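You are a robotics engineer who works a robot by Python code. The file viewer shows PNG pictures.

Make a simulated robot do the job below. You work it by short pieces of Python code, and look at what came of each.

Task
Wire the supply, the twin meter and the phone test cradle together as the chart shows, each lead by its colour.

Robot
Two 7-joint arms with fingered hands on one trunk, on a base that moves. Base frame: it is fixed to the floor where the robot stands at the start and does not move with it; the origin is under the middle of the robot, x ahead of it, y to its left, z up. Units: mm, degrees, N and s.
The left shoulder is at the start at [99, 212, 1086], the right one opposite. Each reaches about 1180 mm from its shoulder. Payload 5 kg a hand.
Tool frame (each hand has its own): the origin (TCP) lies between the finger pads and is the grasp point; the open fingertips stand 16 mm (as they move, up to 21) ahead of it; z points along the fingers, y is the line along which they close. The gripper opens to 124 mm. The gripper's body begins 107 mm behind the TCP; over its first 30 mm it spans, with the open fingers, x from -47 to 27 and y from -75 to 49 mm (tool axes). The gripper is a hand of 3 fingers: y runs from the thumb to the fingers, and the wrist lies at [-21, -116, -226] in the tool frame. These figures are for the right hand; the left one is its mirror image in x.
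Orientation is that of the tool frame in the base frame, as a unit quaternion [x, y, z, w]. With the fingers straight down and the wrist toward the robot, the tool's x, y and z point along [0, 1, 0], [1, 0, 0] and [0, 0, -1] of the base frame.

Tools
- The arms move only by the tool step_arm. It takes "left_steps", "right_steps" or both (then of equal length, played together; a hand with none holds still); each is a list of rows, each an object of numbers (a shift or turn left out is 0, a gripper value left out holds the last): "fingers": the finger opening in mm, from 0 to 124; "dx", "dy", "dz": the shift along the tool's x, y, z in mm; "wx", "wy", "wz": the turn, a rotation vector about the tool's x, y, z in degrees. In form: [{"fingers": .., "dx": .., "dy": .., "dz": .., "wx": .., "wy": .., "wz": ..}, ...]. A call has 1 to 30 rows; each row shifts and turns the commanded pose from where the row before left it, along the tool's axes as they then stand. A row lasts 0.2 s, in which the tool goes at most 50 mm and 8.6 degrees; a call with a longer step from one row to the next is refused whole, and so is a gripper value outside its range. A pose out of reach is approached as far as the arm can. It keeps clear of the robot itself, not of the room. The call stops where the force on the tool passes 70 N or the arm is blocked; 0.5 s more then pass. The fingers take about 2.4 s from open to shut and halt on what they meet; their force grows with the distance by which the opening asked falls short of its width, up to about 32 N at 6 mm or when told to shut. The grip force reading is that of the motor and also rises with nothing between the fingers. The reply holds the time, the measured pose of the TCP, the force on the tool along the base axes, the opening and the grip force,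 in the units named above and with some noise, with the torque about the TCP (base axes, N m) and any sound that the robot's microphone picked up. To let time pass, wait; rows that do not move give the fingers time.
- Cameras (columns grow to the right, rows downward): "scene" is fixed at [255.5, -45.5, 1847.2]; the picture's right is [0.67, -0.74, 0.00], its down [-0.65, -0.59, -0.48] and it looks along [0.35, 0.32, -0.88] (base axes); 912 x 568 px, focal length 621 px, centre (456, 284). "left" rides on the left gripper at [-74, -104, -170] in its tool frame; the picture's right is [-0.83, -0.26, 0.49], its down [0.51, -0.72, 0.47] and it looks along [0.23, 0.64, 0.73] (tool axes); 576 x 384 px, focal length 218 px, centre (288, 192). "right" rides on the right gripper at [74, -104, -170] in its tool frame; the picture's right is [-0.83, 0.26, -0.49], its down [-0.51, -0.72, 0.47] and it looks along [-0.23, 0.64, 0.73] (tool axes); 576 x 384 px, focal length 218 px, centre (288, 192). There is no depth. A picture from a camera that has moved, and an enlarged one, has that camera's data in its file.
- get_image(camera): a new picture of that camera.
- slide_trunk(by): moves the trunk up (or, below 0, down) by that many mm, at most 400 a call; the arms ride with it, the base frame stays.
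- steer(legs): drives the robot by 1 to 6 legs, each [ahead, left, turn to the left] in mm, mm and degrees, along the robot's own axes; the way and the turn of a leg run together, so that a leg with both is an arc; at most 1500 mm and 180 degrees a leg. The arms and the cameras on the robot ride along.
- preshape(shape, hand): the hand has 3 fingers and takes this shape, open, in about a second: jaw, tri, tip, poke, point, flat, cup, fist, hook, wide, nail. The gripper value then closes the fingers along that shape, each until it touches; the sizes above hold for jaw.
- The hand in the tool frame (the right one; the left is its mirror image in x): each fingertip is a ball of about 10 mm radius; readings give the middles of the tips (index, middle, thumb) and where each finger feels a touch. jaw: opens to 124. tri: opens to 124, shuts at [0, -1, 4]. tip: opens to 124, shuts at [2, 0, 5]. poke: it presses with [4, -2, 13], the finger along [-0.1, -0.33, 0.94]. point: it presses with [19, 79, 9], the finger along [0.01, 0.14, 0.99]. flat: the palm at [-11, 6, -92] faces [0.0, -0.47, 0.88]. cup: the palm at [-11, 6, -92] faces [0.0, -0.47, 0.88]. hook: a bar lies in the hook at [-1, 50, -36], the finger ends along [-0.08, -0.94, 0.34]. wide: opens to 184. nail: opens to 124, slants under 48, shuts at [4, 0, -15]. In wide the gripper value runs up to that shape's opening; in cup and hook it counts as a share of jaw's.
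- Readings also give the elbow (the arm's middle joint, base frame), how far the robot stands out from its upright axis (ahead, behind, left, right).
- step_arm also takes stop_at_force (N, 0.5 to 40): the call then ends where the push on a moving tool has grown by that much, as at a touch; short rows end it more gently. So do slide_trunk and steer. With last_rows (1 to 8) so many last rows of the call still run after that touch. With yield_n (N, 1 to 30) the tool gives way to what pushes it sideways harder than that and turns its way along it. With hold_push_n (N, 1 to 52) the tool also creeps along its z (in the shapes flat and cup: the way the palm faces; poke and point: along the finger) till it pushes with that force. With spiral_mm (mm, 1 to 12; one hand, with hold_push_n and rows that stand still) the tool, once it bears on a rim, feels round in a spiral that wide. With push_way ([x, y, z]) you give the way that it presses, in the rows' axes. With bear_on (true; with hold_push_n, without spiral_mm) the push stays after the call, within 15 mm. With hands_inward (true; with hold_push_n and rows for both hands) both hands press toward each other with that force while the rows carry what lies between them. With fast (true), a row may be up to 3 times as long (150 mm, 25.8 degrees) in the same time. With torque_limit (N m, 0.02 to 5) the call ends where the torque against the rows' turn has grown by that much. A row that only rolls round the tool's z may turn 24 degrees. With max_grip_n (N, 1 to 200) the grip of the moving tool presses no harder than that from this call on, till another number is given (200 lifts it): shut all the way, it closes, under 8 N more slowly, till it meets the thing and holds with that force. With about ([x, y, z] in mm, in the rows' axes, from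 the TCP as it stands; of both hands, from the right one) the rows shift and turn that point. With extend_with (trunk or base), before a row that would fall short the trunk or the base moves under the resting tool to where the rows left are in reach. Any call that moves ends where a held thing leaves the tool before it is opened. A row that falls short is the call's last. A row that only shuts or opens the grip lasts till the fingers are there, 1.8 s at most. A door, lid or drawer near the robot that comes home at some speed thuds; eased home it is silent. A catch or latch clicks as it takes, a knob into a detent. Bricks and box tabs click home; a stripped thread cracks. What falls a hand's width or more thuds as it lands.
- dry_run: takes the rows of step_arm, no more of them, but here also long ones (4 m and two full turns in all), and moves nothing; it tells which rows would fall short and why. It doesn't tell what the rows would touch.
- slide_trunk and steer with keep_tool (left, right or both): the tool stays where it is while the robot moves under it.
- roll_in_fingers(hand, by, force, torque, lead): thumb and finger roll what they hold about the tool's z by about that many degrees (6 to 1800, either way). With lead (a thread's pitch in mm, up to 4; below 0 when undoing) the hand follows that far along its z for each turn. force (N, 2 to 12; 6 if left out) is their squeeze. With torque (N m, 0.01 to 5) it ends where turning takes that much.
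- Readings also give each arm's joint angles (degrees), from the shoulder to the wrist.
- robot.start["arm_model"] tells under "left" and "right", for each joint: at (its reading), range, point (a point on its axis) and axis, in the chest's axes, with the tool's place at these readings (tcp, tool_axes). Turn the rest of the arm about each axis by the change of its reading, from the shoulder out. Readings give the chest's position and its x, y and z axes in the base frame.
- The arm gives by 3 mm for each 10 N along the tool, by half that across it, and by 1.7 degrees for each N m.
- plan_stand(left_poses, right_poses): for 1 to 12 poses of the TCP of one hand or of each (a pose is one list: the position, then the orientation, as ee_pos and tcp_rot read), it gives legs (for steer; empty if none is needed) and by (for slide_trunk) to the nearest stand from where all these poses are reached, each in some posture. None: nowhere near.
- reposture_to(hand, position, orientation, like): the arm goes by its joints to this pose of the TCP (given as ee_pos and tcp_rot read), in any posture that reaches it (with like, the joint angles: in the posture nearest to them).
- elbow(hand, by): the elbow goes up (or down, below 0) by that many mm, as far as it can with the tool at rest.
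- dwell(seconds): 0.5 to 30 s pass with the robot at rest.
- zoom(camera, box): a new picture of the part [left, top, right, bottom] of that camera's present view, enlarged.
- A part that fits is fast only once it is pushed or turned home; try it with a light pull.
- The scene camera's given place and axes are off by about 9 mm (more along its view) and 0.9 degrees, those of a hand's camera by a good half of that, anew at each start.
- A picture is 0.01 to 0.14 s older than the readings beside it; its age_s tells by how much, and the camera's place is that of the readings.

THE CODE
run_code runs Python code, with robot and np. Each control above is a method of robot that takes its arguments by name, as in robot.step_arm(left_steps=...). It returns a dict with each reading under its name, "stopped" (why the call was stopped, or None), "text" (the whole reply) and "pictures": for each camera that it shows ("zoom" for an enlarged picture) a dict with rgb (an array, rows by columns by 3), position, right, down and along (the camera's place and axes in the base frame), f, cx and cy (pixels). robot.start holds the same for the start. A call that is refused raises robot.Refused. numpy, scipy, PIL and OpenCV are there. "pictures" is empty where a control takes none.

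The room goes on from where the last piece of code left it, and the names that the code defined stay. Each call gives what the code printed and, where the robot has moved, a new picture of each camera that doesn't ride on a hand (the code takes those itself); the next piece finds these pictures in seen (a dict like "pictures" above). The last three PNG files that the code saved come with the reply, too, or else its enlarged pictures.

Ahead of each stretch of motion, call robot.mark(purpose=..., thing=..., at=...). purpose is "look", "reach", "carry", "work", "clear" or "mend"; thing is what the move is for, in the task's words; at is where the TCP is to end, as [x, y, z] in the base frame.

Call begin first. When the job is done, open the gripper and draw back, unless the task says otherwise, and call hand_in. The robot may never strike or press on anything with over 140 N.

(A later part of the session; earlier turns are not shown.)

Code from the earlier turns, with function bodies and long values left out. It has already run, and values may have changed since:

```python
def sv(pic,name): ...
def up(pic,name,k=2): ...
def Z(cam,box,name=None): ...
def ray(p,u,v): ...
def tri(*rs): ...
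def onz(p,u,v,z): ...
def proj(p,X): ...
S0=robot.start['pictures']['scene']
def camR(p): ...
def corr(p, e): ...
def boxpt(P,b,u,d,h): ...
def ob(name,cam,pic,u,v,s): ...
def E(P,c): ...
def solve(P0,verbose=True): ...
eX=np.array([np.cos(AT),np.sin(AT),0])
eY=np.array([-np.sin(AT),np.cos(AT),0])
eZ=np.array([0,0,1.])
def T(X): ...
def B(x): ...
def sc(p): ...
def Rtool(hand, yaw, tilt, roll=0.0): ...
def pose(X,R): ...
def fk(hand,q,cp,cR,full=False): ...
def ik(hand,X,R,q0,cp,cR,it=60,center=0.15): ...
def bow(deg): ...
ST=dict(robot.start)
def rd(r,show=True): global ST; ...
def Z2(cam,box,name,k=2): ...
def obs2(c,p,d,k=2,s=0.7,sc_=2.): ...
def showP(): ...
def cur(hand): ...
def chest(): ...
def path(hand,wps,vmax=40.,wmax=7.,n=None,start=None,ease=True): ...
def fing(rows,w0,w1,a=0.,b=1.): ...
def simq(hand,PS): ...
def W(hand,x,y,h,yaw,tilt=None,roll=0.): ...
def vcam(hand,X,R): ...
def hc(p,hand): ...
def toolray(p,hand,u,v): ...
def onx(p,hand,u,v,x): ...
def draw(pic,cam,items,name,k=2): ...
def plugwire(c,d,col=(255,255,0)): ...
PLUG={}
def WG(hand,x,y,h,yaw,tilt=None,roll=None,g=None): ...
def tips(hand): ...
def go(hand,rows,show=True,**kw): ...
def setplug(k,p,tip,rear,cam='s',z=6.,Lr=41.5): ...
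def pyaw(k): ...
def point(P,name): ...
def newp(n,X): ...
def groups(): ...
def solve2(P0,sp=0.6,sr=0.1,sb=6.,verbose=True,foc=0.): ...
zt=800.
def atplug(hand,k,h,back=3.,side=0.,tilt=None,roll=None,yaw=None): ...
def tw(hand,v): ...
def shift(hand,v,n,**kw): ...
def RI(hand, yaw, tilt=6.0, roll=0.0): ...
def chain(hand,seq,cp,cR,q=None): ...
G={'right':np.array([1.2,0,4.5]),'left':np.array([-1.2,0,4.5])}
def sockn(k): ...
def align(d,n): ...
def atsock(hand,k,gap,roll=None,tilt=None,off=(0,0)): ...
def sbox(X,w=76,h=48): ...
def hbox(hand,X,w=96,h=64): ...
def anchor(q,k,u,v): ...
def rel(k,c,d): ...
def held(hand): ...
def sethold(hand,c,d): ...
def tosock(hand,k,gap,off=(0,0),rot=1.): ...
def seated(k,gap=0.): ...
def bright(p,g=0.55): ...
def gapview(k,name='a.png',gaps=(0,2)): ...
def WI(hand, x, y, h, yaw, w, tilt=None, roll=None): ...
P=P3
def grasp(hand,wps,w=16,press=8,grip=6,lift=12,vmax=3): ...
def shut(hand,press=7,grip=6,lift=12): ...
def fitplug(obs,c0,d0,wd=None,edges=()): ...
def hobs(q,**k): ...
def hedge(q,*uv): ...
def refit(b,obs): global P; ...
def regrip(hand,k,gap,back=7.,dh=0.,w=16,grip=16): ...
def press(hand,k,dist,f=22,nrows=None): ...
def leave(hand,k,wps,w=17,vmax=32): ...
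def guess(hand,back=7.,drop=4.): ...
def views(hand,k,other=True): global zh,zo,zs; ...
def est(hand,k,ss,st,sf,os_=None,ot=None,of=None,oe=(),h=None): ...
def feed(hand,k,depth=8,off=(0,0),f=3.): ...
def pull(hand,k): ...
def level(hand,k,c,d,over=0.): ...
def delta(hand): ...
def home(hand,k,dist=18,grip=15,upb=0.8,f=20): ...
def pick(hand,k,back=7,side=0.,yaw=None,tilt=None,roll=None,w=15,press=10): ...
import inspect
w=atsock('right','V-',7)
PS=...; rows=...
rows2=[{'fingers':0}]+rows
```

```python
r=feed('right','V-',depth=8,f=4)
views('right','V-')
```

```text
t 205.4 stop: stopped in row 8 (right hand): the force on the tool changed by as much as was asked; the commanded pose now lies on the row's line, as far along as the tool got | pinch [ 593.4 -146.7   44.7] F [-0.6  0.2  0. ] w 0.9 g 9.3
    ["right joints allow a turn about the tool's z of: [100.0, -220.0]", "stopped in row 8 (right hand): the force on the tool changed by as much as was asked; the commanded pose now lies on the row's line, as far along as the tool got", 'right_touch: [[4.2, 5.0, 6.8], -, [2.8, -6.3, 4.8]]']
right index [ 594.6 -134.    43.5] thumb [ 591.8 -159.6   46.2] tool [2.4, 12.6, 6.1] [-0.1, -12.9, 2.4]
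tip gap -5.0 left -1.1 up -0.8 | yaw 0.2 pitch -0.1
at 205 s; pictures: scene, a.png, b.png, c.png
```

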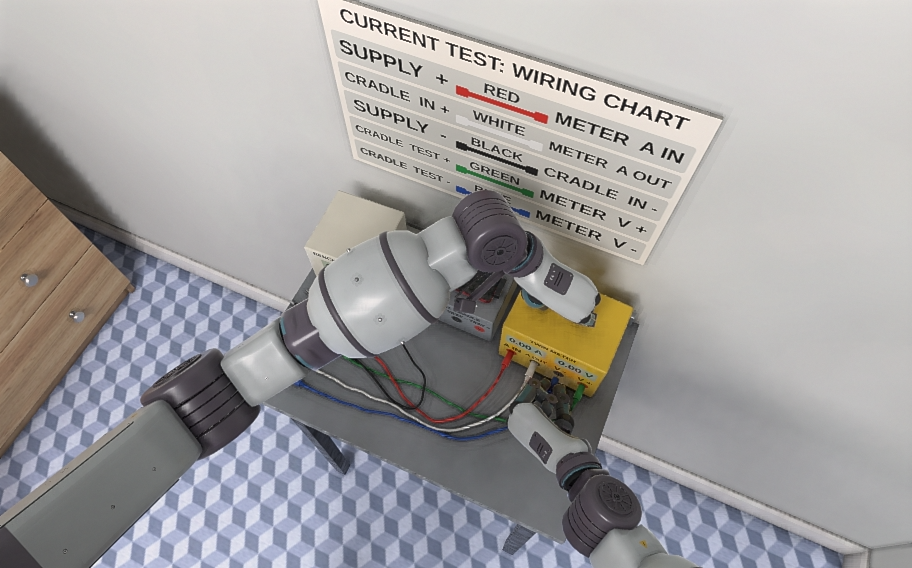

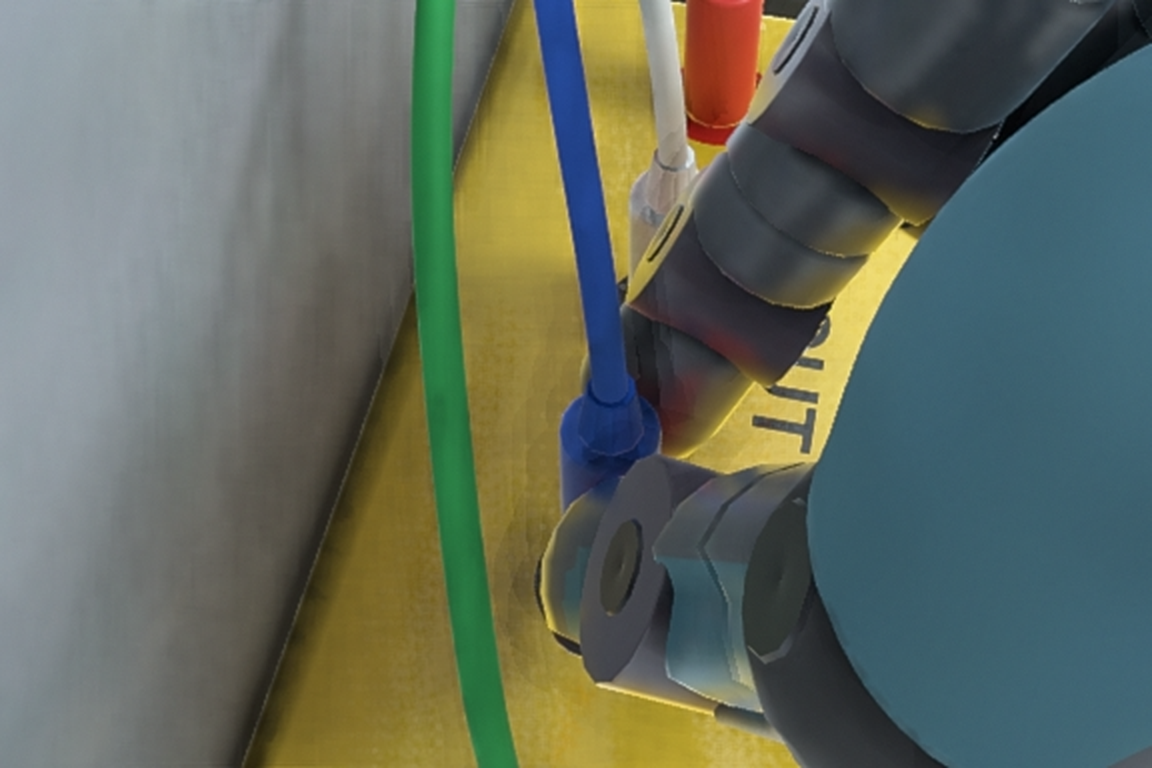

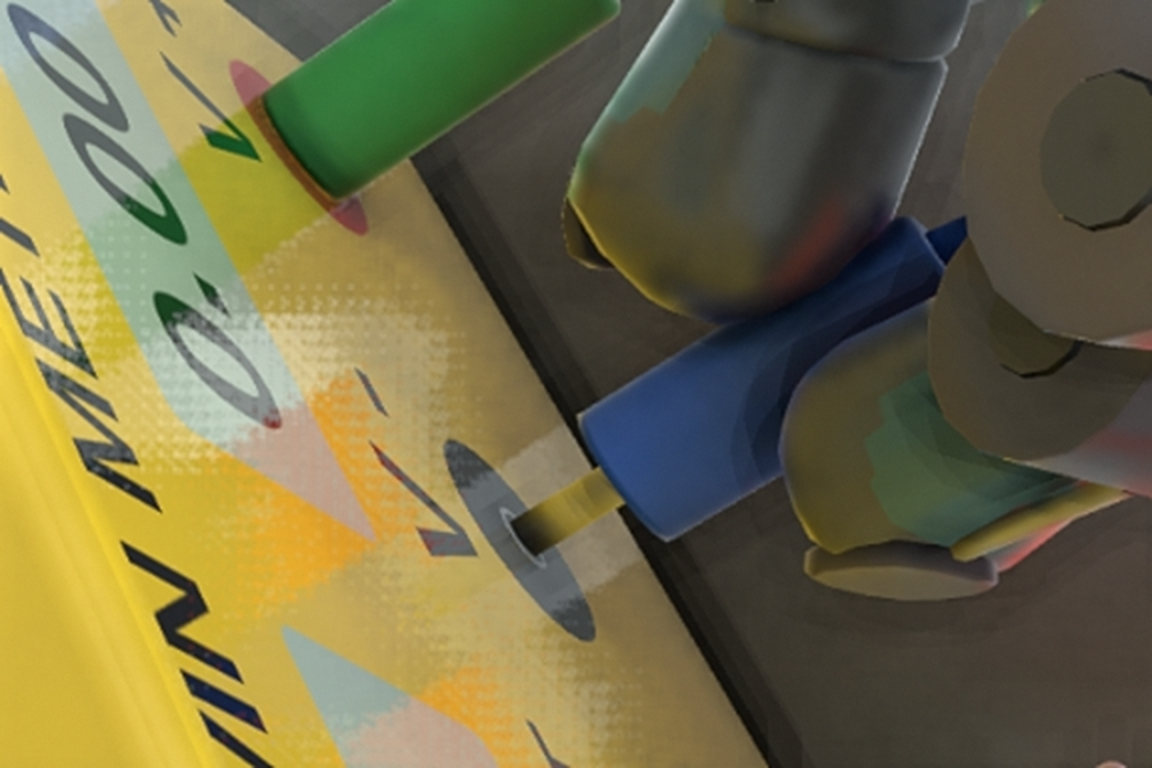

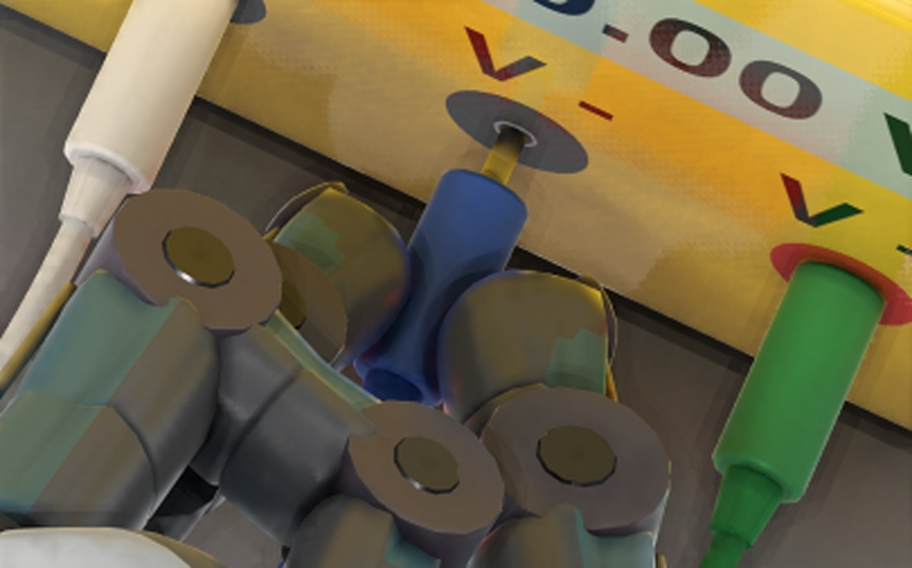

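```python
ok=home('right','V-');print(ok)
zo=Z2('left',hbox('left',point(P,'V-')-15*eX,78,52),'b.png')
```

```text
t 207.4 stop: None | pinch [ 604.8 -147.    46. ] F [-12.8   0.9   0.9] w 0.9 g 14.9
    ["right joints allow a turn about the tool's z of: [110.0, -220.0]", 'heard: snap', 'right_touch: [[4.8, 5.2, 6.9], -, [3.2, -6.4, 5.4]]']
right index [ 605.8 -135.9   44.8] thumb [ 603.2 -159.9   47.4] tool [2.4, 11.0, 6.0] [-0.1, -12.9, 2.4]
t 208.9 stop: None | pinch [ 603.5 -148.8   45.7] F [ 4.1  1.4 -1.2] w 1.6 g 14.8
    ["right joints allow a turn about the tool's z of: [110.0, -220.0]", 'right_mean force: [3.33, 1.87, -0.8]', 'right_touch: [[3.7, 5.4, 6.5], -, [3.5, -6.0, 6.4]]']
True
at 209 s; pictures: scene, c.png, b.png
```

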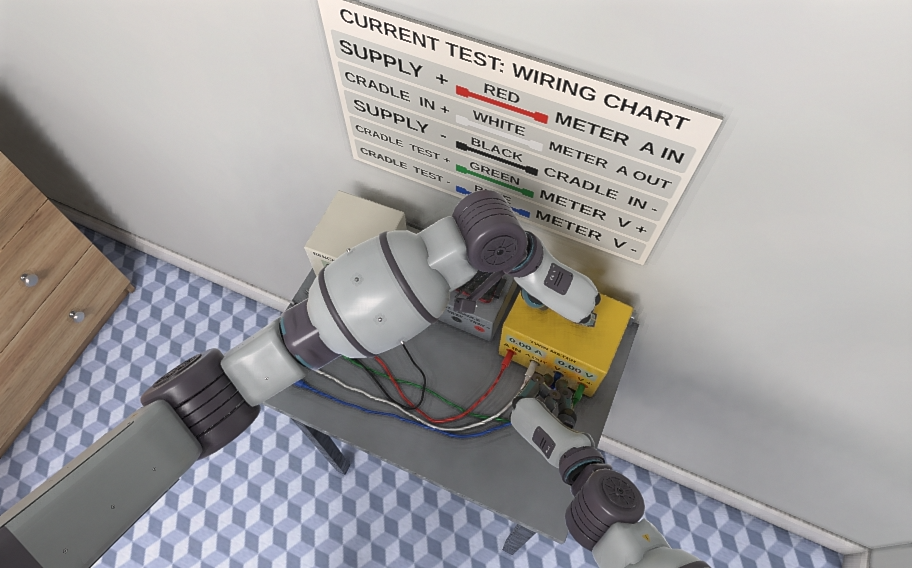

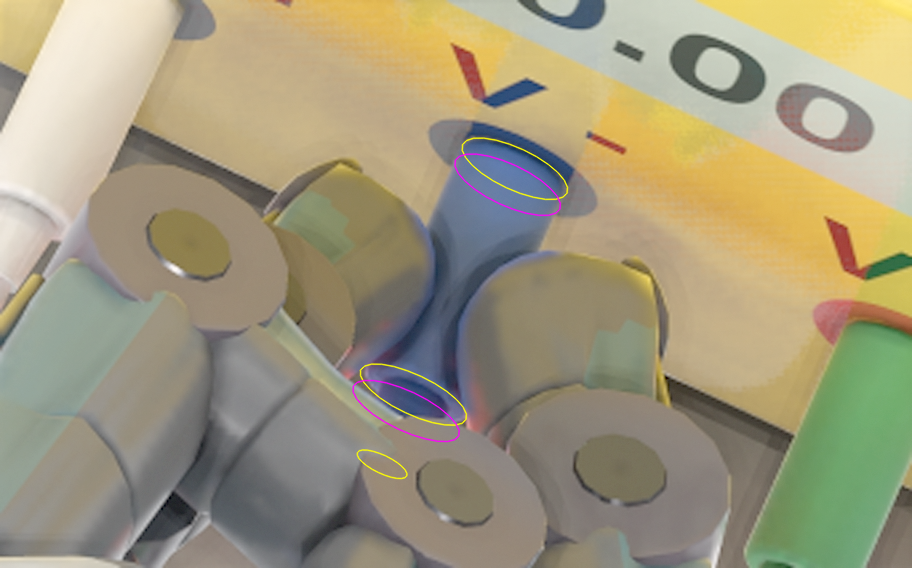

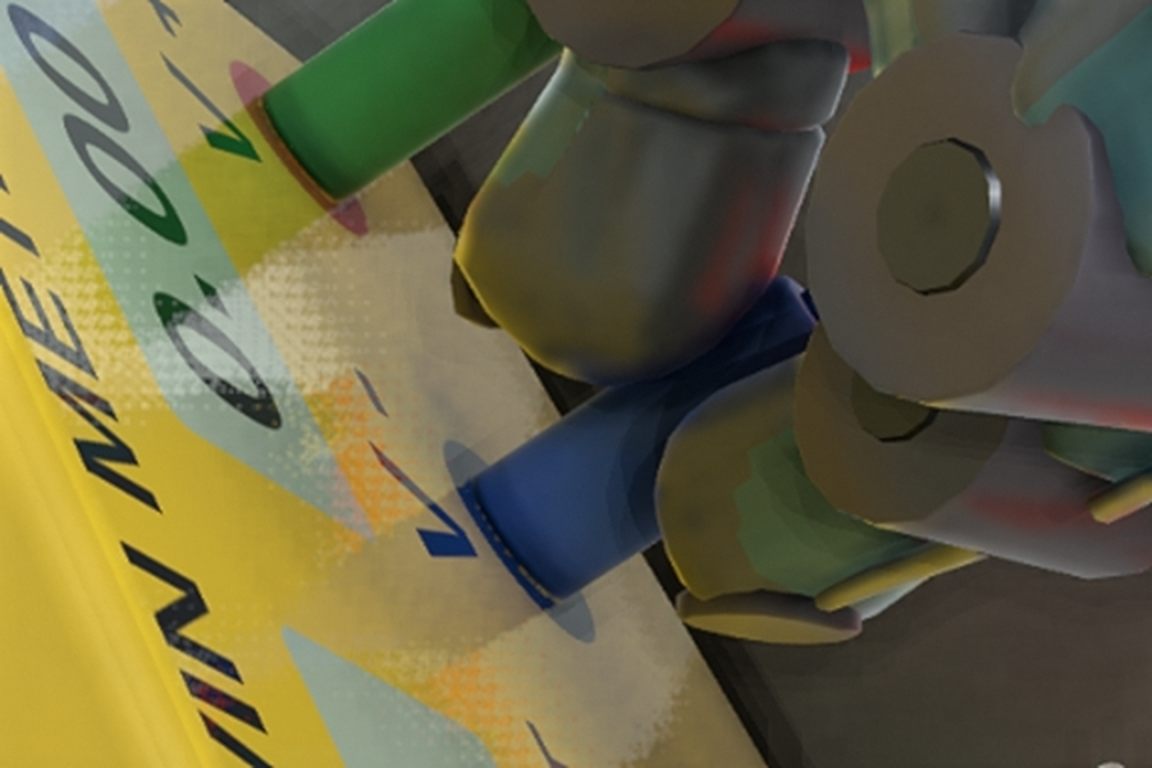

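```python
p=robot.get_image(camera='right')['pictures']['right'];up(p,'a.png',2)
zs=Z('scene',[240,300,440,425],'c.png')
print(ST['left_joint angles'],ST['right_joint angles'],chest())
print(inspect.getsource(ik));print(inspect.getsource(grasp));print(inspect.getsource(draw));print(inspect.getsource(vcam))
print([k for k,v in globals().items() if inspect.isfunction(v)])
```

```text
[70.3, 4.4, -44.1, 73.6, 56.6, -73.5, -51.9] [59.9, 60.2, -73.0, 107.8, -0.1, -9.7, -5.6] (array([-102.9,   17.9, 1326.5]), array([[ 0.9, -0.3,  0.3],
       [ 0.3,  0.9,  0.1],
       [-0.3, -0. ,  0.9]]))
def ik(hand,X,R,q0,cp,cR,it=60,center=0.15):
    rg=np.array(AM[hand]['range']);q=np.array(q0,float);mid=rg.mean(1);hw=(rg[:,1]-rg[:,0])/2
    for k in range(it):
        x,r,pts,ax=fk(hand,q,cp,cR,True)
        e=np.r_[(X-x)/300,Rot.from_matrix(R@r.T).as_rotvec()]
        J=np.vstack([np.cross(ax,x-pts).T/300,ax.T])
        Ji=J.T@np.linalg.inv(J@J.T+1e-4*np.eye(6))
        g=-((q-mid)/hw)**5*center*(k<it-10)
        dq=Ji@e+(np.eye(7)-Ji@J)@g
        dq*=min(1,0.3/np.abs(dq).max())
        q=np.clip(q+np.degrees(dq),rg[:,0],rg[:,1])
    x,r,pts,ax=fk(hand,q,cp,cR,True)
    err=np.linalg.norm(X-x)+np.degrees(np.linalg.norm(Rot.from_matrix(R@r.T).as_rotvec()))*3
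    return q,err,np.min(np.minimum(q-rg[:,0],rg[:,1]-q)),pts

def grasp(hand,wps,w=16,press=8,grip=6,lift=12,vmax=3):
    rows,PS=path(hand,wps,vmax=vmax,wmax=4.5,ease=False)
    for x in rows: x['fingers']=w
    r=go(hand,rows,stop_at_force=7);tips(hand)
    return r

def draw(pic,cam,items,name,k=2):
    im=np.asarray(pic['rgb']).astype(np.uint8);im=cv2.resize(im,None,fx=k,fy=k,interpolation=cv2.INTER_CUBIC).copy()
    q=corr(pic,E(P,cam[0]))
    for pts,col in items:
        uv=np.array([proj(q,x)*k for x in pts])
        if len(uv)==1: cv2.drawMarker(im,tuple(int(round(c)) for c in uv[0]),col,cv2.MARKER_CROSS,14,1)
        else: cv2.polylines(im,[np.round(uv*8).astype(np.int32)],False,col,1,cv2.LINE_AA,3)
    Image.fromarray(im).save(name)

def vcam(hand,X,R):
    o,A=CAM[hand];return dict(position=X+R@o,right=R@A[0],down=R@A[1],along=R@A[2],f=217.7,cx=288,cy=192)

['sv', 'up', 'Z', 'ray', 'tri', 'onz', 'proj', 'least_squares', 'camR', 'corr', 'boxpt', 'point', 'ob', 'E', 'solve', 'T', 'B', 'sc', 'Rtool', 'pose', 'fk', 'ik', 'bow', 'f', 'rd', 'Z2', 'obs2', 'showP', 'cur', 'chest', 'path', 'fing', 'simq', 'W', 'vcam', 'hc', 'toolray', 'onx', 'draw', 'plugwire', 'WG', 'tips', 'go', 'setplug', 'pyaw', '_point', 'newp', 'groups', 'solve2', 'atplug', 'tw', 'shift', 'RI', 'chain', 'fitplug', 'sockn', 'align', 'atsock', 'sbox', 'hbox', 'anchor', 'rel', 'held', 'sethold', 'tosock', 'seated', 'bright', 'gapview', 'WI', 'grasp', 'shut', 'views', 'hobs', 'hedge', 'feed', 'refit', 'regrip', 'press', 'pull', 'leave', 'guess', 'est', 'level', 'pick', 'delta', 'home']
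at 209 s; pictures: a.png, c.png
```

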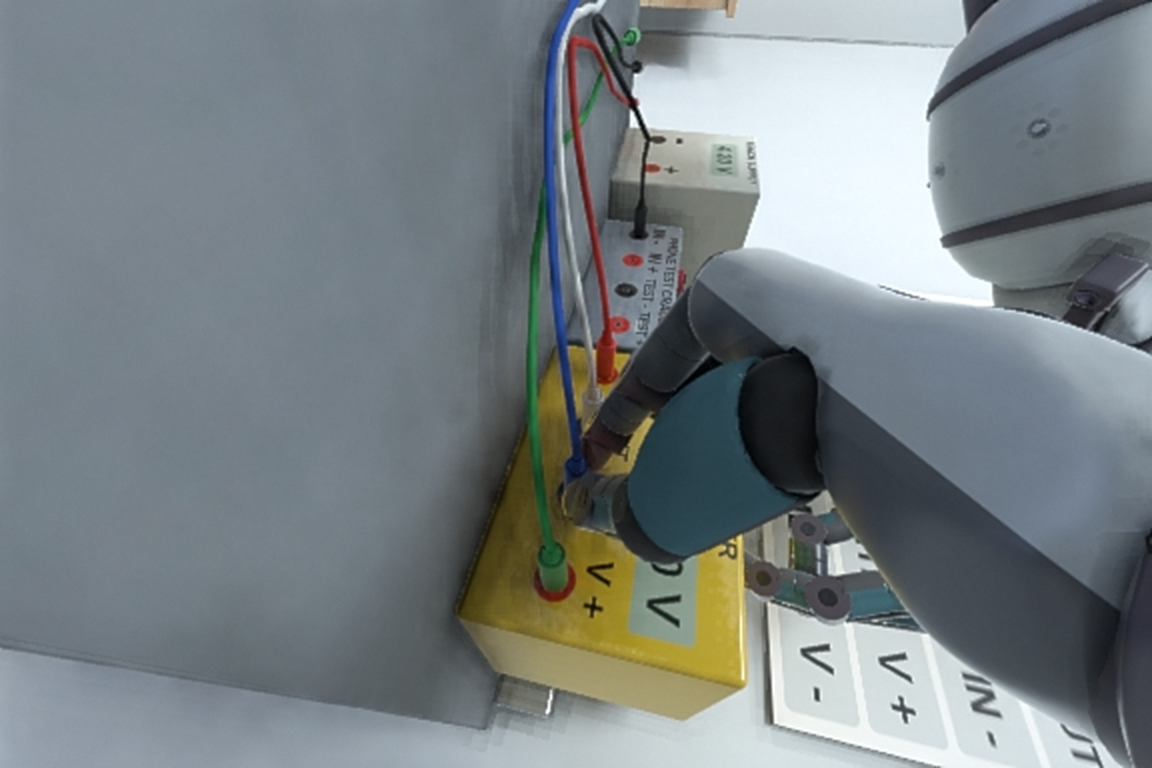

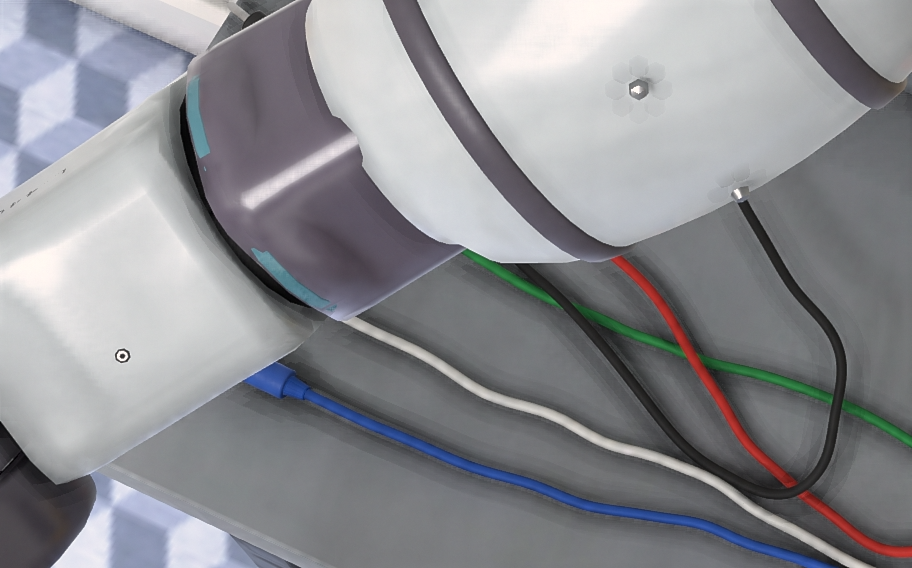

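```python
wr=WG('right',580,-135,150,20)
q=vcam('right',*wr)
for k in ['T+','T-','IN+','S+','S-']: print(k,proj(q,point(P,k)).round())
X,R=cur('left')
wl=[(X+25*eZ,R),WG('left',600,30,175,35,35),WG('left',520,170,125,80,56)]
rowsL,PSL=path('left',wl,vmax=34,wmax=6.5);simq('left',PSL);print(len(rowsL))
print(robot.dry_run(left_steps=rowsL)['text'])
# onward to a hover over green
rows,PS=path('left',wl+[WG('left',525,280,26,90)],vmax=34,wmax=6.5);simq('left',PS)
qq=np.array(ST['left_joint angles']);cp,cR=chest()
for X,R in PSL: qq,e,m,pts=ik('left',X,R,qq,cp,cR,it=16,center=0.05)
print([T(p_).round() for p_ in pts]);print([proj(sc(S0),p_).round() for p_ in pts])
print([proj(sc(S0),B([x,y,806])).round() for x,y in [(597,310),(530,290),(478,290),(440,260)]])
print([proj(vcam('left',*wl[-1]),B([x,y,806])).round() for x,y in [(597,310),(530,290),(478,290),(440,260)]])
```

```text
T+ [240. 204.]
T- [249. 192.]
IN+ [256. 183.]
S+ [272. 153.]
S- [278. 145.]
left margins [28, 29, 30, 32, 35, 38, 41, 35, 31, 28, 27, 23, 19, 16, 13, 10, 9, 7, 7] q [  47.   18.  -54.  113.  -34. -108.    7.] elbow [164. 382. 922.]
19
every row is in reach
left fingertips at the last pose, as now bent (base frame): [[468.0, 333.0, 920.0], [439.0, 283.0, 965.0], [411.0, 324.0, 920.0]]
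left margins [28, 29, 30, 32, 35, 37, 40, 37, 32, 29, 27, 24, 19, 14, 11, 8, 6, 6, 8, 10, 11, 13, 15, 17] q [ 35.  18. -42. 104. -44. -98.  10.] elbow [ 82. 390. 885.]
[array([ -74.,  178., 1320.]), array([ -74.,  261., 1320.]), array([ -10.,  306., 1200.]), array([164., 382., 922.]), array([246., 265., 950.]), array([ 368.,   16., 1066.]), array([ 408.,   46., 1043.])]
[array([-175.,  886.]), array([-270.,  820.]), array([-100.,  668.]), array([108., 496.]), array([203., 471.]), array([393., 441.]), array([388., 409.])]
[array([317., 299.]), array([309., 334.]), array([294., 359.]), array([298., 384.])]
[array([343., 246.]), array([364., 274.]), array([384., 311.]), array([413., 335.])]
at 209 s; pictures: scene
```

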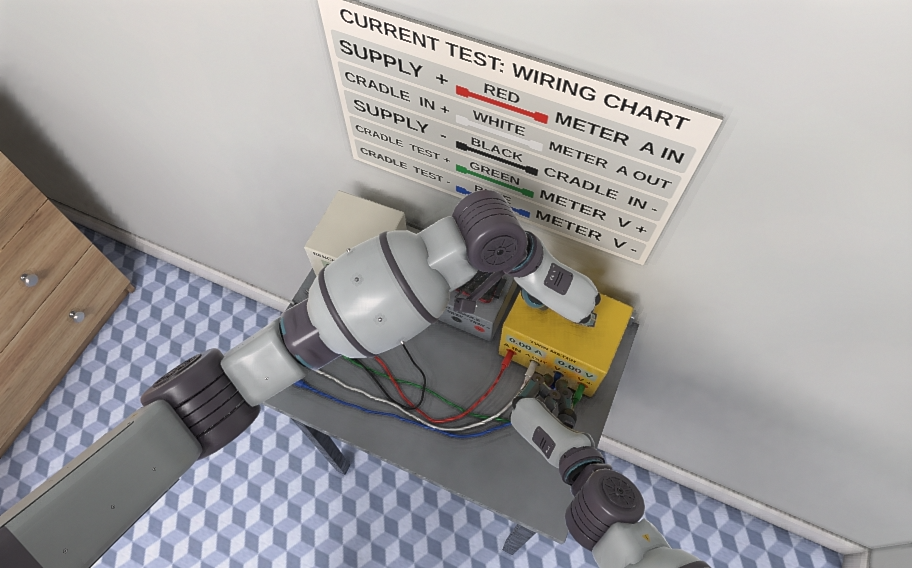

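```python
robot.mark(purpose='clear',thing='blue plug in METER V-',at=list(wr[0]))
go('right',[{'fingers':17}],show=False)
X,R=cur('left')
wl=[(X+25*eZ,R),WG('left',610,0,170,30,33),WG('left',515,135,110,80,56)]
rowsL,PSL=path('left',wl,vmax=34,wmax=6.5);fing(rowsL,44,16,0.2,0.8)
X,R=cur('right')
rowsR,PSR=path('right',[(X+B([-10,0,22]),R),WG('right',575,-143,110,8),wr],vmax=16,wmax=3);fing(rowsR,17,30,0.4,0.9)
print(len(rowsL),len(rowsR));simq('right',PSR)
rowsR+= [{}]*(len(rowsL)-len(rowsR))
robot.mark(purpose='reach',thing='green lead free plug',at=list(wl[-1][0]))
r=rd(robot.step_arm(left_steps=rowsL,right_steps=rowsR))
zs=Z('scene',[250,270,420,400],'c.png')
p=robot.get_image(camera='left')['pictures']['left'];up(p,'a.png',2)
p=robot.get_image(camera='right')['pictures']['right'];up(p,'b.png',2)
```

```text
19 12
right margins [35, 34, 33, 32, 31, 31, 31, 32, 33, 33, 34, 34] q [ 102.   66. -113.  109.    3.   14.   -1.] elbow [ 156. -582. 1280.]
t 215.3 stopped: None
  left T [516.  134.2 907.6] F [-0.9 -0.3 -0.2] w 13.8 g 0.1 q [  45.   14.  -55.  110.  -38. -108.    7.]
  right T [ 577.9 -136.1  951.2] F [0.7 0.6 0.1] w 29.4 g 0.0 q [ 103.   66. -114.  110.    5.   13.   -2.]
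at 215 s; pictures: scene, c.png, a.png, b.png
```

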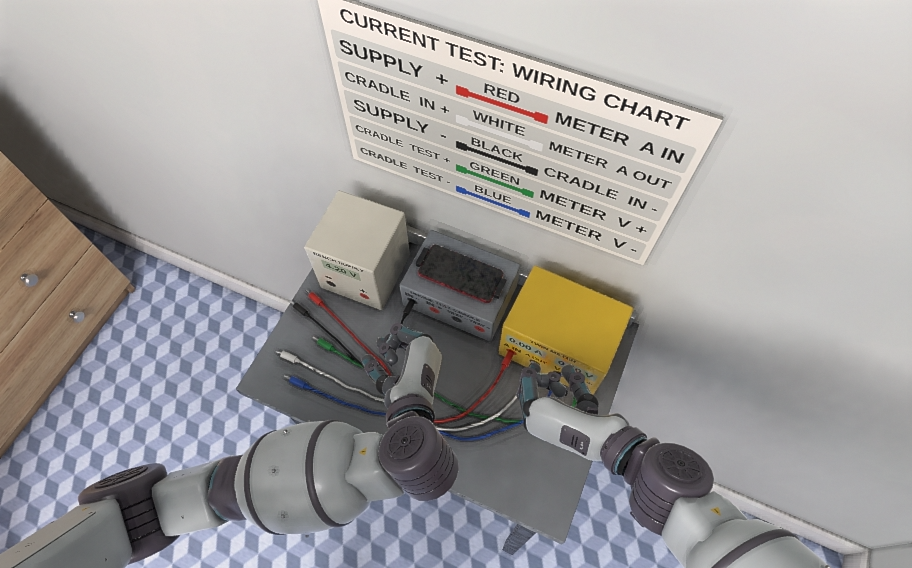

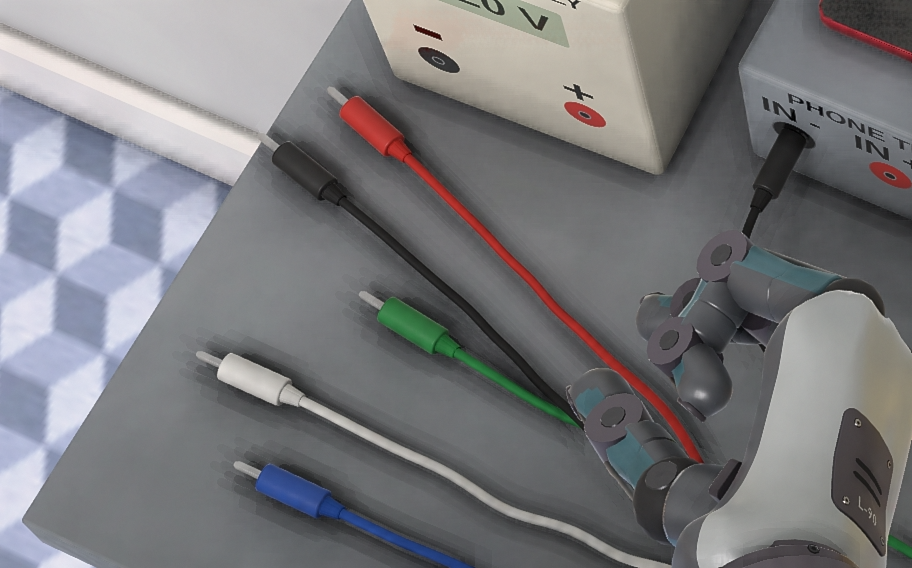

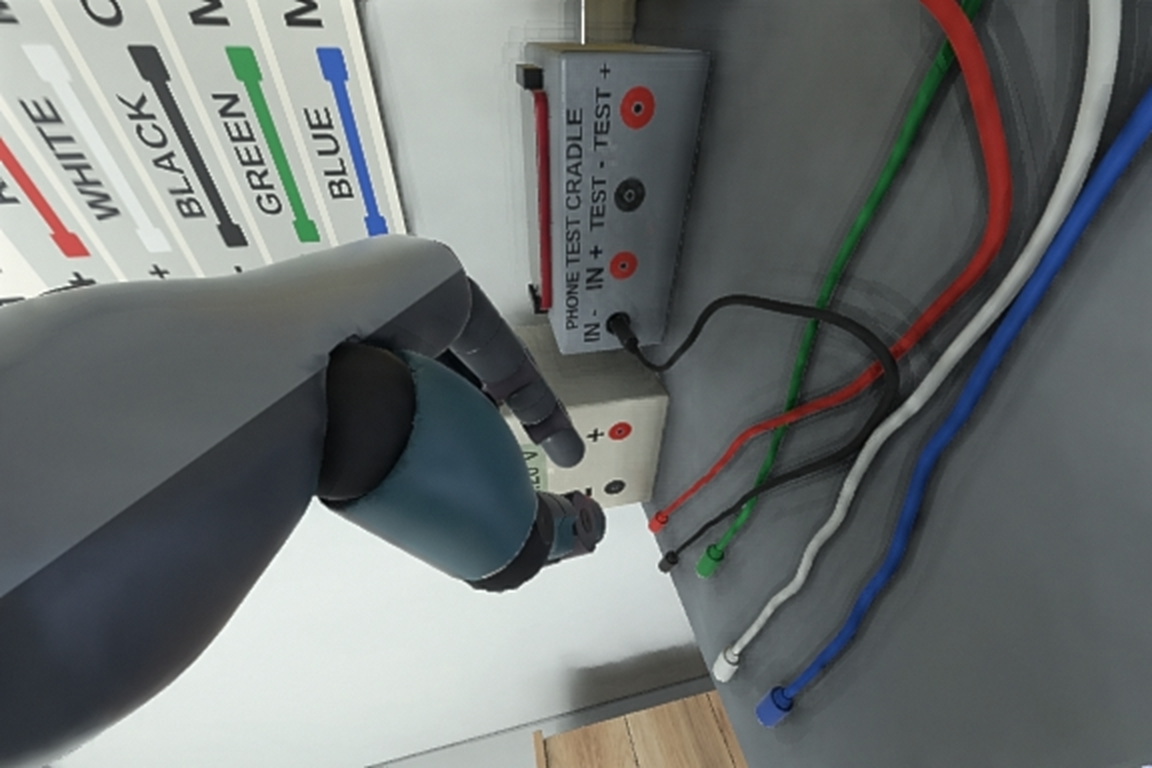

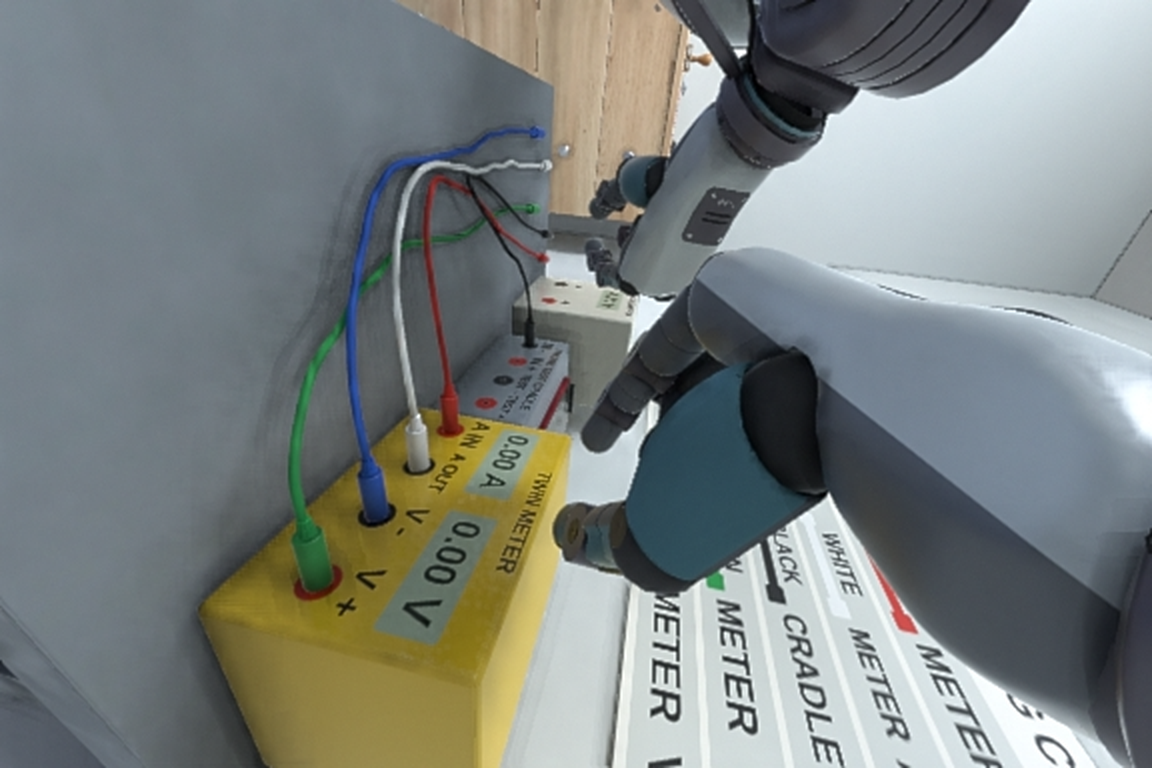

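```python
setplug('rL',zs,(330,88),(393,143));setplug('kL',zs,(263,137),(323,185));setplug('gL',zs,(361,294),(438,338));setplug('wL',zs,(197,355),(279,390));setplug('bL',zs,(235,465),(320,503))
q=corr(zs,E(P,'s'))
for n,pts in dict(black=[(340,198),(410,258),(465,305),(520,363),(570,413)],red=[(408,157),(480,232),(550,303),(620,370),(690,440)],green=[(457,352),(520,390),(575,422)],white=[(300,400),(420,460),(550,525),(660,565)]).items():
    print(n,[T(onz(q,u,v,zt+2.5))[:2].round().tolist() for u,v in pts])
pl=robot.get_image(camera='left')['pictures']['left'];ql=hc(pl,'left')
for n,pts in dict(black=[(680,555),(760,485),(850,455),(890,380),(820,315),(730,300)],red=[(680,505),(750,435),(880,368),(985,250),(990,120)],green=[(730,540),(790,410),(820,300),(880,185),(950,45)],white=[(745,640),(830,530),(885,430),(1000,300),(1095,130)],blue=[(800,680),(900,550),(960,410),(1090,200)]).items():
    print(n,[T(onz(ql,u/2,v/2,zt+2.5))[:2].round().tolist() for u,v in pts])
zs2=Z('scene',sbox(PLUG['gL'][0],110,70),'c.png')
```

```text
rL [597.8 313.2   6. ] yaw 71.7 len 39.7
kL [567.6 329.2   6. ] yaw 74.5 len 36.1
gL [524.1 253.    6. ] yaw 83.1 len 39.0
wL [477.  301.4   6. ] yaw 90.0 len 38.5
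bL [441.8 262.6   6. ] yaw 89.4 len 39.3
black [[563.0, 310.0], [551.0, 270.0], [541.0, 238.0], [527.0, 205.0], [516.0, 177.0]]
red [[592.0, 293.0], [573.0, 248.0], [556.0, 206.0], [541.0, 166.0], [525.0, 127.0]]
green [[521.0, 231.0], [517.0, 200.0], [513.0, 173.0]]
white [[477.0, 280.0], [474.0, 223.0], [471.0, 162.0], [473.0, 115.0]]
black [[558.0, 307.0], [510.0, 160.0], [476.0, 100.0], [477.0, 65.0], [515.0, 61.0], [576.0, 85.0]]
red [[574.0, 263.0], [529.0, 141.0], [482.0, 63.0], [472.0, 18.0], [488.0, -9.0]]
green [[515.0, 219.0], [510.0, 107.0], [518.0, 56.0], [512.0, 12.0], [508.0, -24.0]]
white [[475.0, 265.0], [467.0, 137.0], [469.0, 81.0], [462.0, 28.0], [465.0, -10.0]]
blue [[440.0, 227.0], [443.0, 114.0], [454.0, 59.0], [458.0, 2.0]]
at 215 s; pictures: c.png
```

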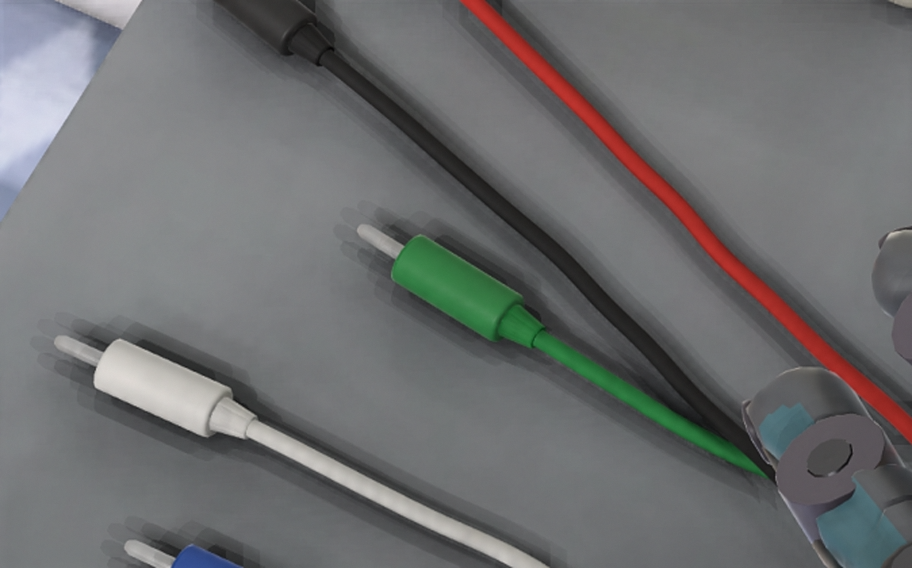

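```python
setplug('gL',zs2,(359,229),(510,319))
w=atplug('left','gL',25,-25,-1.5)
rows,PS=path('left',[WG('left',520,225,58,83,59),w],vmax=24,wmax=6);fing(rows,16,16);simq('left',PS)
robot.mark(purpose='reach',thing='green lead free plug',at=list(w[0]))
r=go('left',rows);tp=tips('left')
zs=Z('scene',sbox(PLUG['gL'][0]+15*eY,110,70))
def tipwire(hand):
    X,R=cur(hand);it=[]
    for i in (0,2):
        c=X+R@np.array(ST[hand+'_fingertips'][i]);e=c-np.array(sc(S0)['position']);e/=np.linalg.norm(e);a=np.cross(e,eZ);a/=np.linalg.norm(a);b=np.cross(e,a)
        it.append(([c+10*(a*np.cos(t)+b*np.sin(t)) for t in np.linspace(0,2*np.pi,25)],(255,255,0)))
    return it
draw(zs,'scene',tipwire('left')+plugwire(*PLUG['gL']),'c.png',1)
zh=Z2('left',[231,180,351,275],'a.png')
```

```text
gL [523.4 252.1   6. ] yaw 82.1 len 41.6
left margins [9, 11, 13, 16, 18, 20, 23, 25, 27] q [ 30.  18. -38. 108. -45. -88.   5.] elbow [ 45. 388. 872.]
t 218.2 stop: None | pinch [523.6 278.7  25.8] F [0.  0.1 0.1] w 13.8 g 0.1
    ["left joints allow a turn about the tool's z of: [200.0, -140.0]"]
left index [541.3 276.2  25.3] thumb [505.2 281.1  26.4] tool [-2.4, 17.9, 5.2] [-0.1, -18.5, 3.5]
at 218 s; pictures: scene, c.png, a.png
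```

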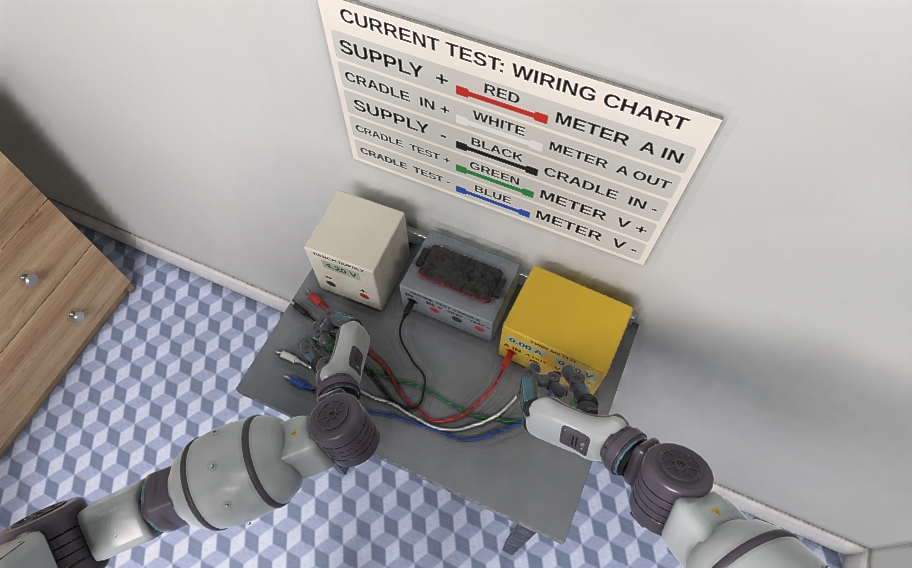

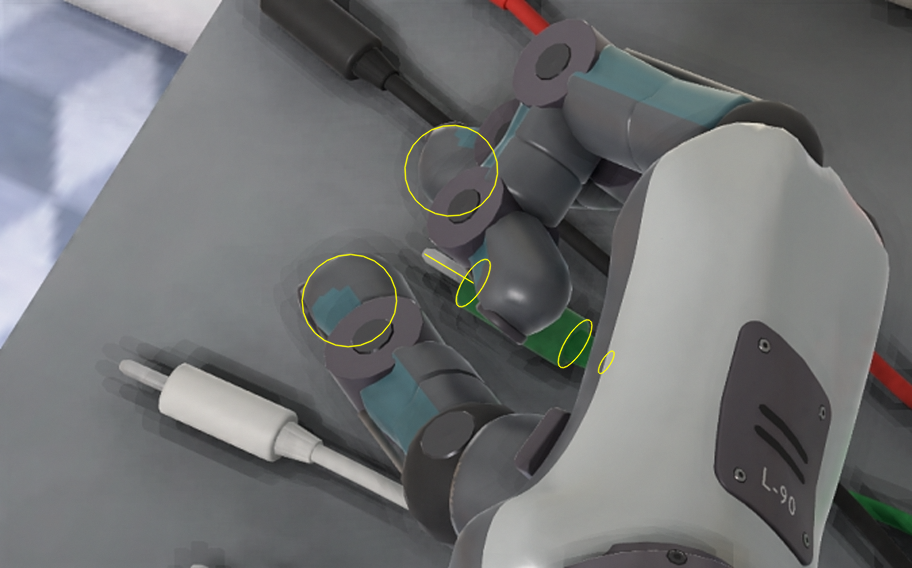

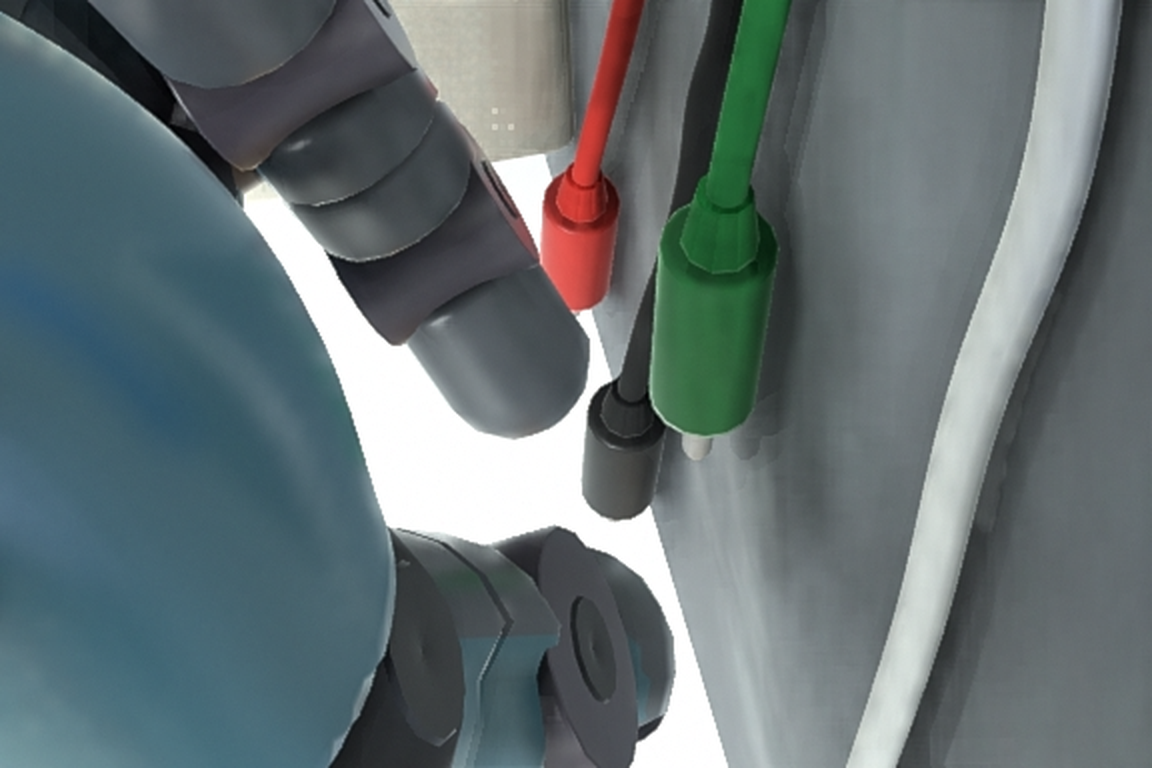

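```python
def pinch(hand,k,back=7,press=10):
    X,R=cur(hand)
    if (X+R@G[hand])[2]-zt>11.8: print('too high');return False
    r=go(hand,[{},{},{'fingers':0},{'fingers':0},{'fingers':0}],max_grip_n=6,hold_push_n=press,push_way=tw(hand,-eZ));tips(hand)
    robot.mark(purpose='carry',thing='plug '+k,at=list(cur(hand)[0]+12*eZ))
    r=go(hand,shift(hand,[0,0,12],2));tips(hand)
    tp=ST[hand+'_fingertips'];ok=(tp[0][1]-tp[2][1])>23 and not r['stopped']
    if ok: sethold(hand,*guess(hand,back,3.5))
    print('held',ok);return ok
robot.mark(purpose='reach',thing='green lead free plug',at=list(atplug('left','gL',10,7)[0]))
r=grasp('left',[atplug('left','gL',11.5,-23,-1.5),atplug('left','gL',10.3,-10,-0.5),atplug('left','gL',10,6,0),atplug('left','gL',3,6,0)],w=16,vmax=4)
zs=Z('scene',sbox(PLUG['gL'][0]+5*eY,110,70))
draw(zs,'scene',tipwire('left')+plugwire(*PLUG['gL']),'c.png',1)
zh=Z2('left',[231,180,351,275],'a.png')
```

```text
t 221.4 stop: stopped in row 13 (left hand): the force on the tool changed by as much as was asked; the commanded pose now lies on the row's line, as far along as the tool got | pinch [523.6 245.2  11. ] F [0.3 0.6 3.4] w 16.0 g 0.0
    ["left joints allow a turn about the tool's z of: [200.0, -130.0]", "stopped in row 13 (left hand): the force on the tool changed by as much as was asked; the commanded pose now lies on the row's line, as far along as the tool got"]
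left index [541.3 242.7  10.7] thumb [505.1 247.5  11.4] tool [-2.4, 17.9, 5.2] [-0.1, -18.5, 3.5]
at 222 s; pictures: scene, c.png, a.png
```

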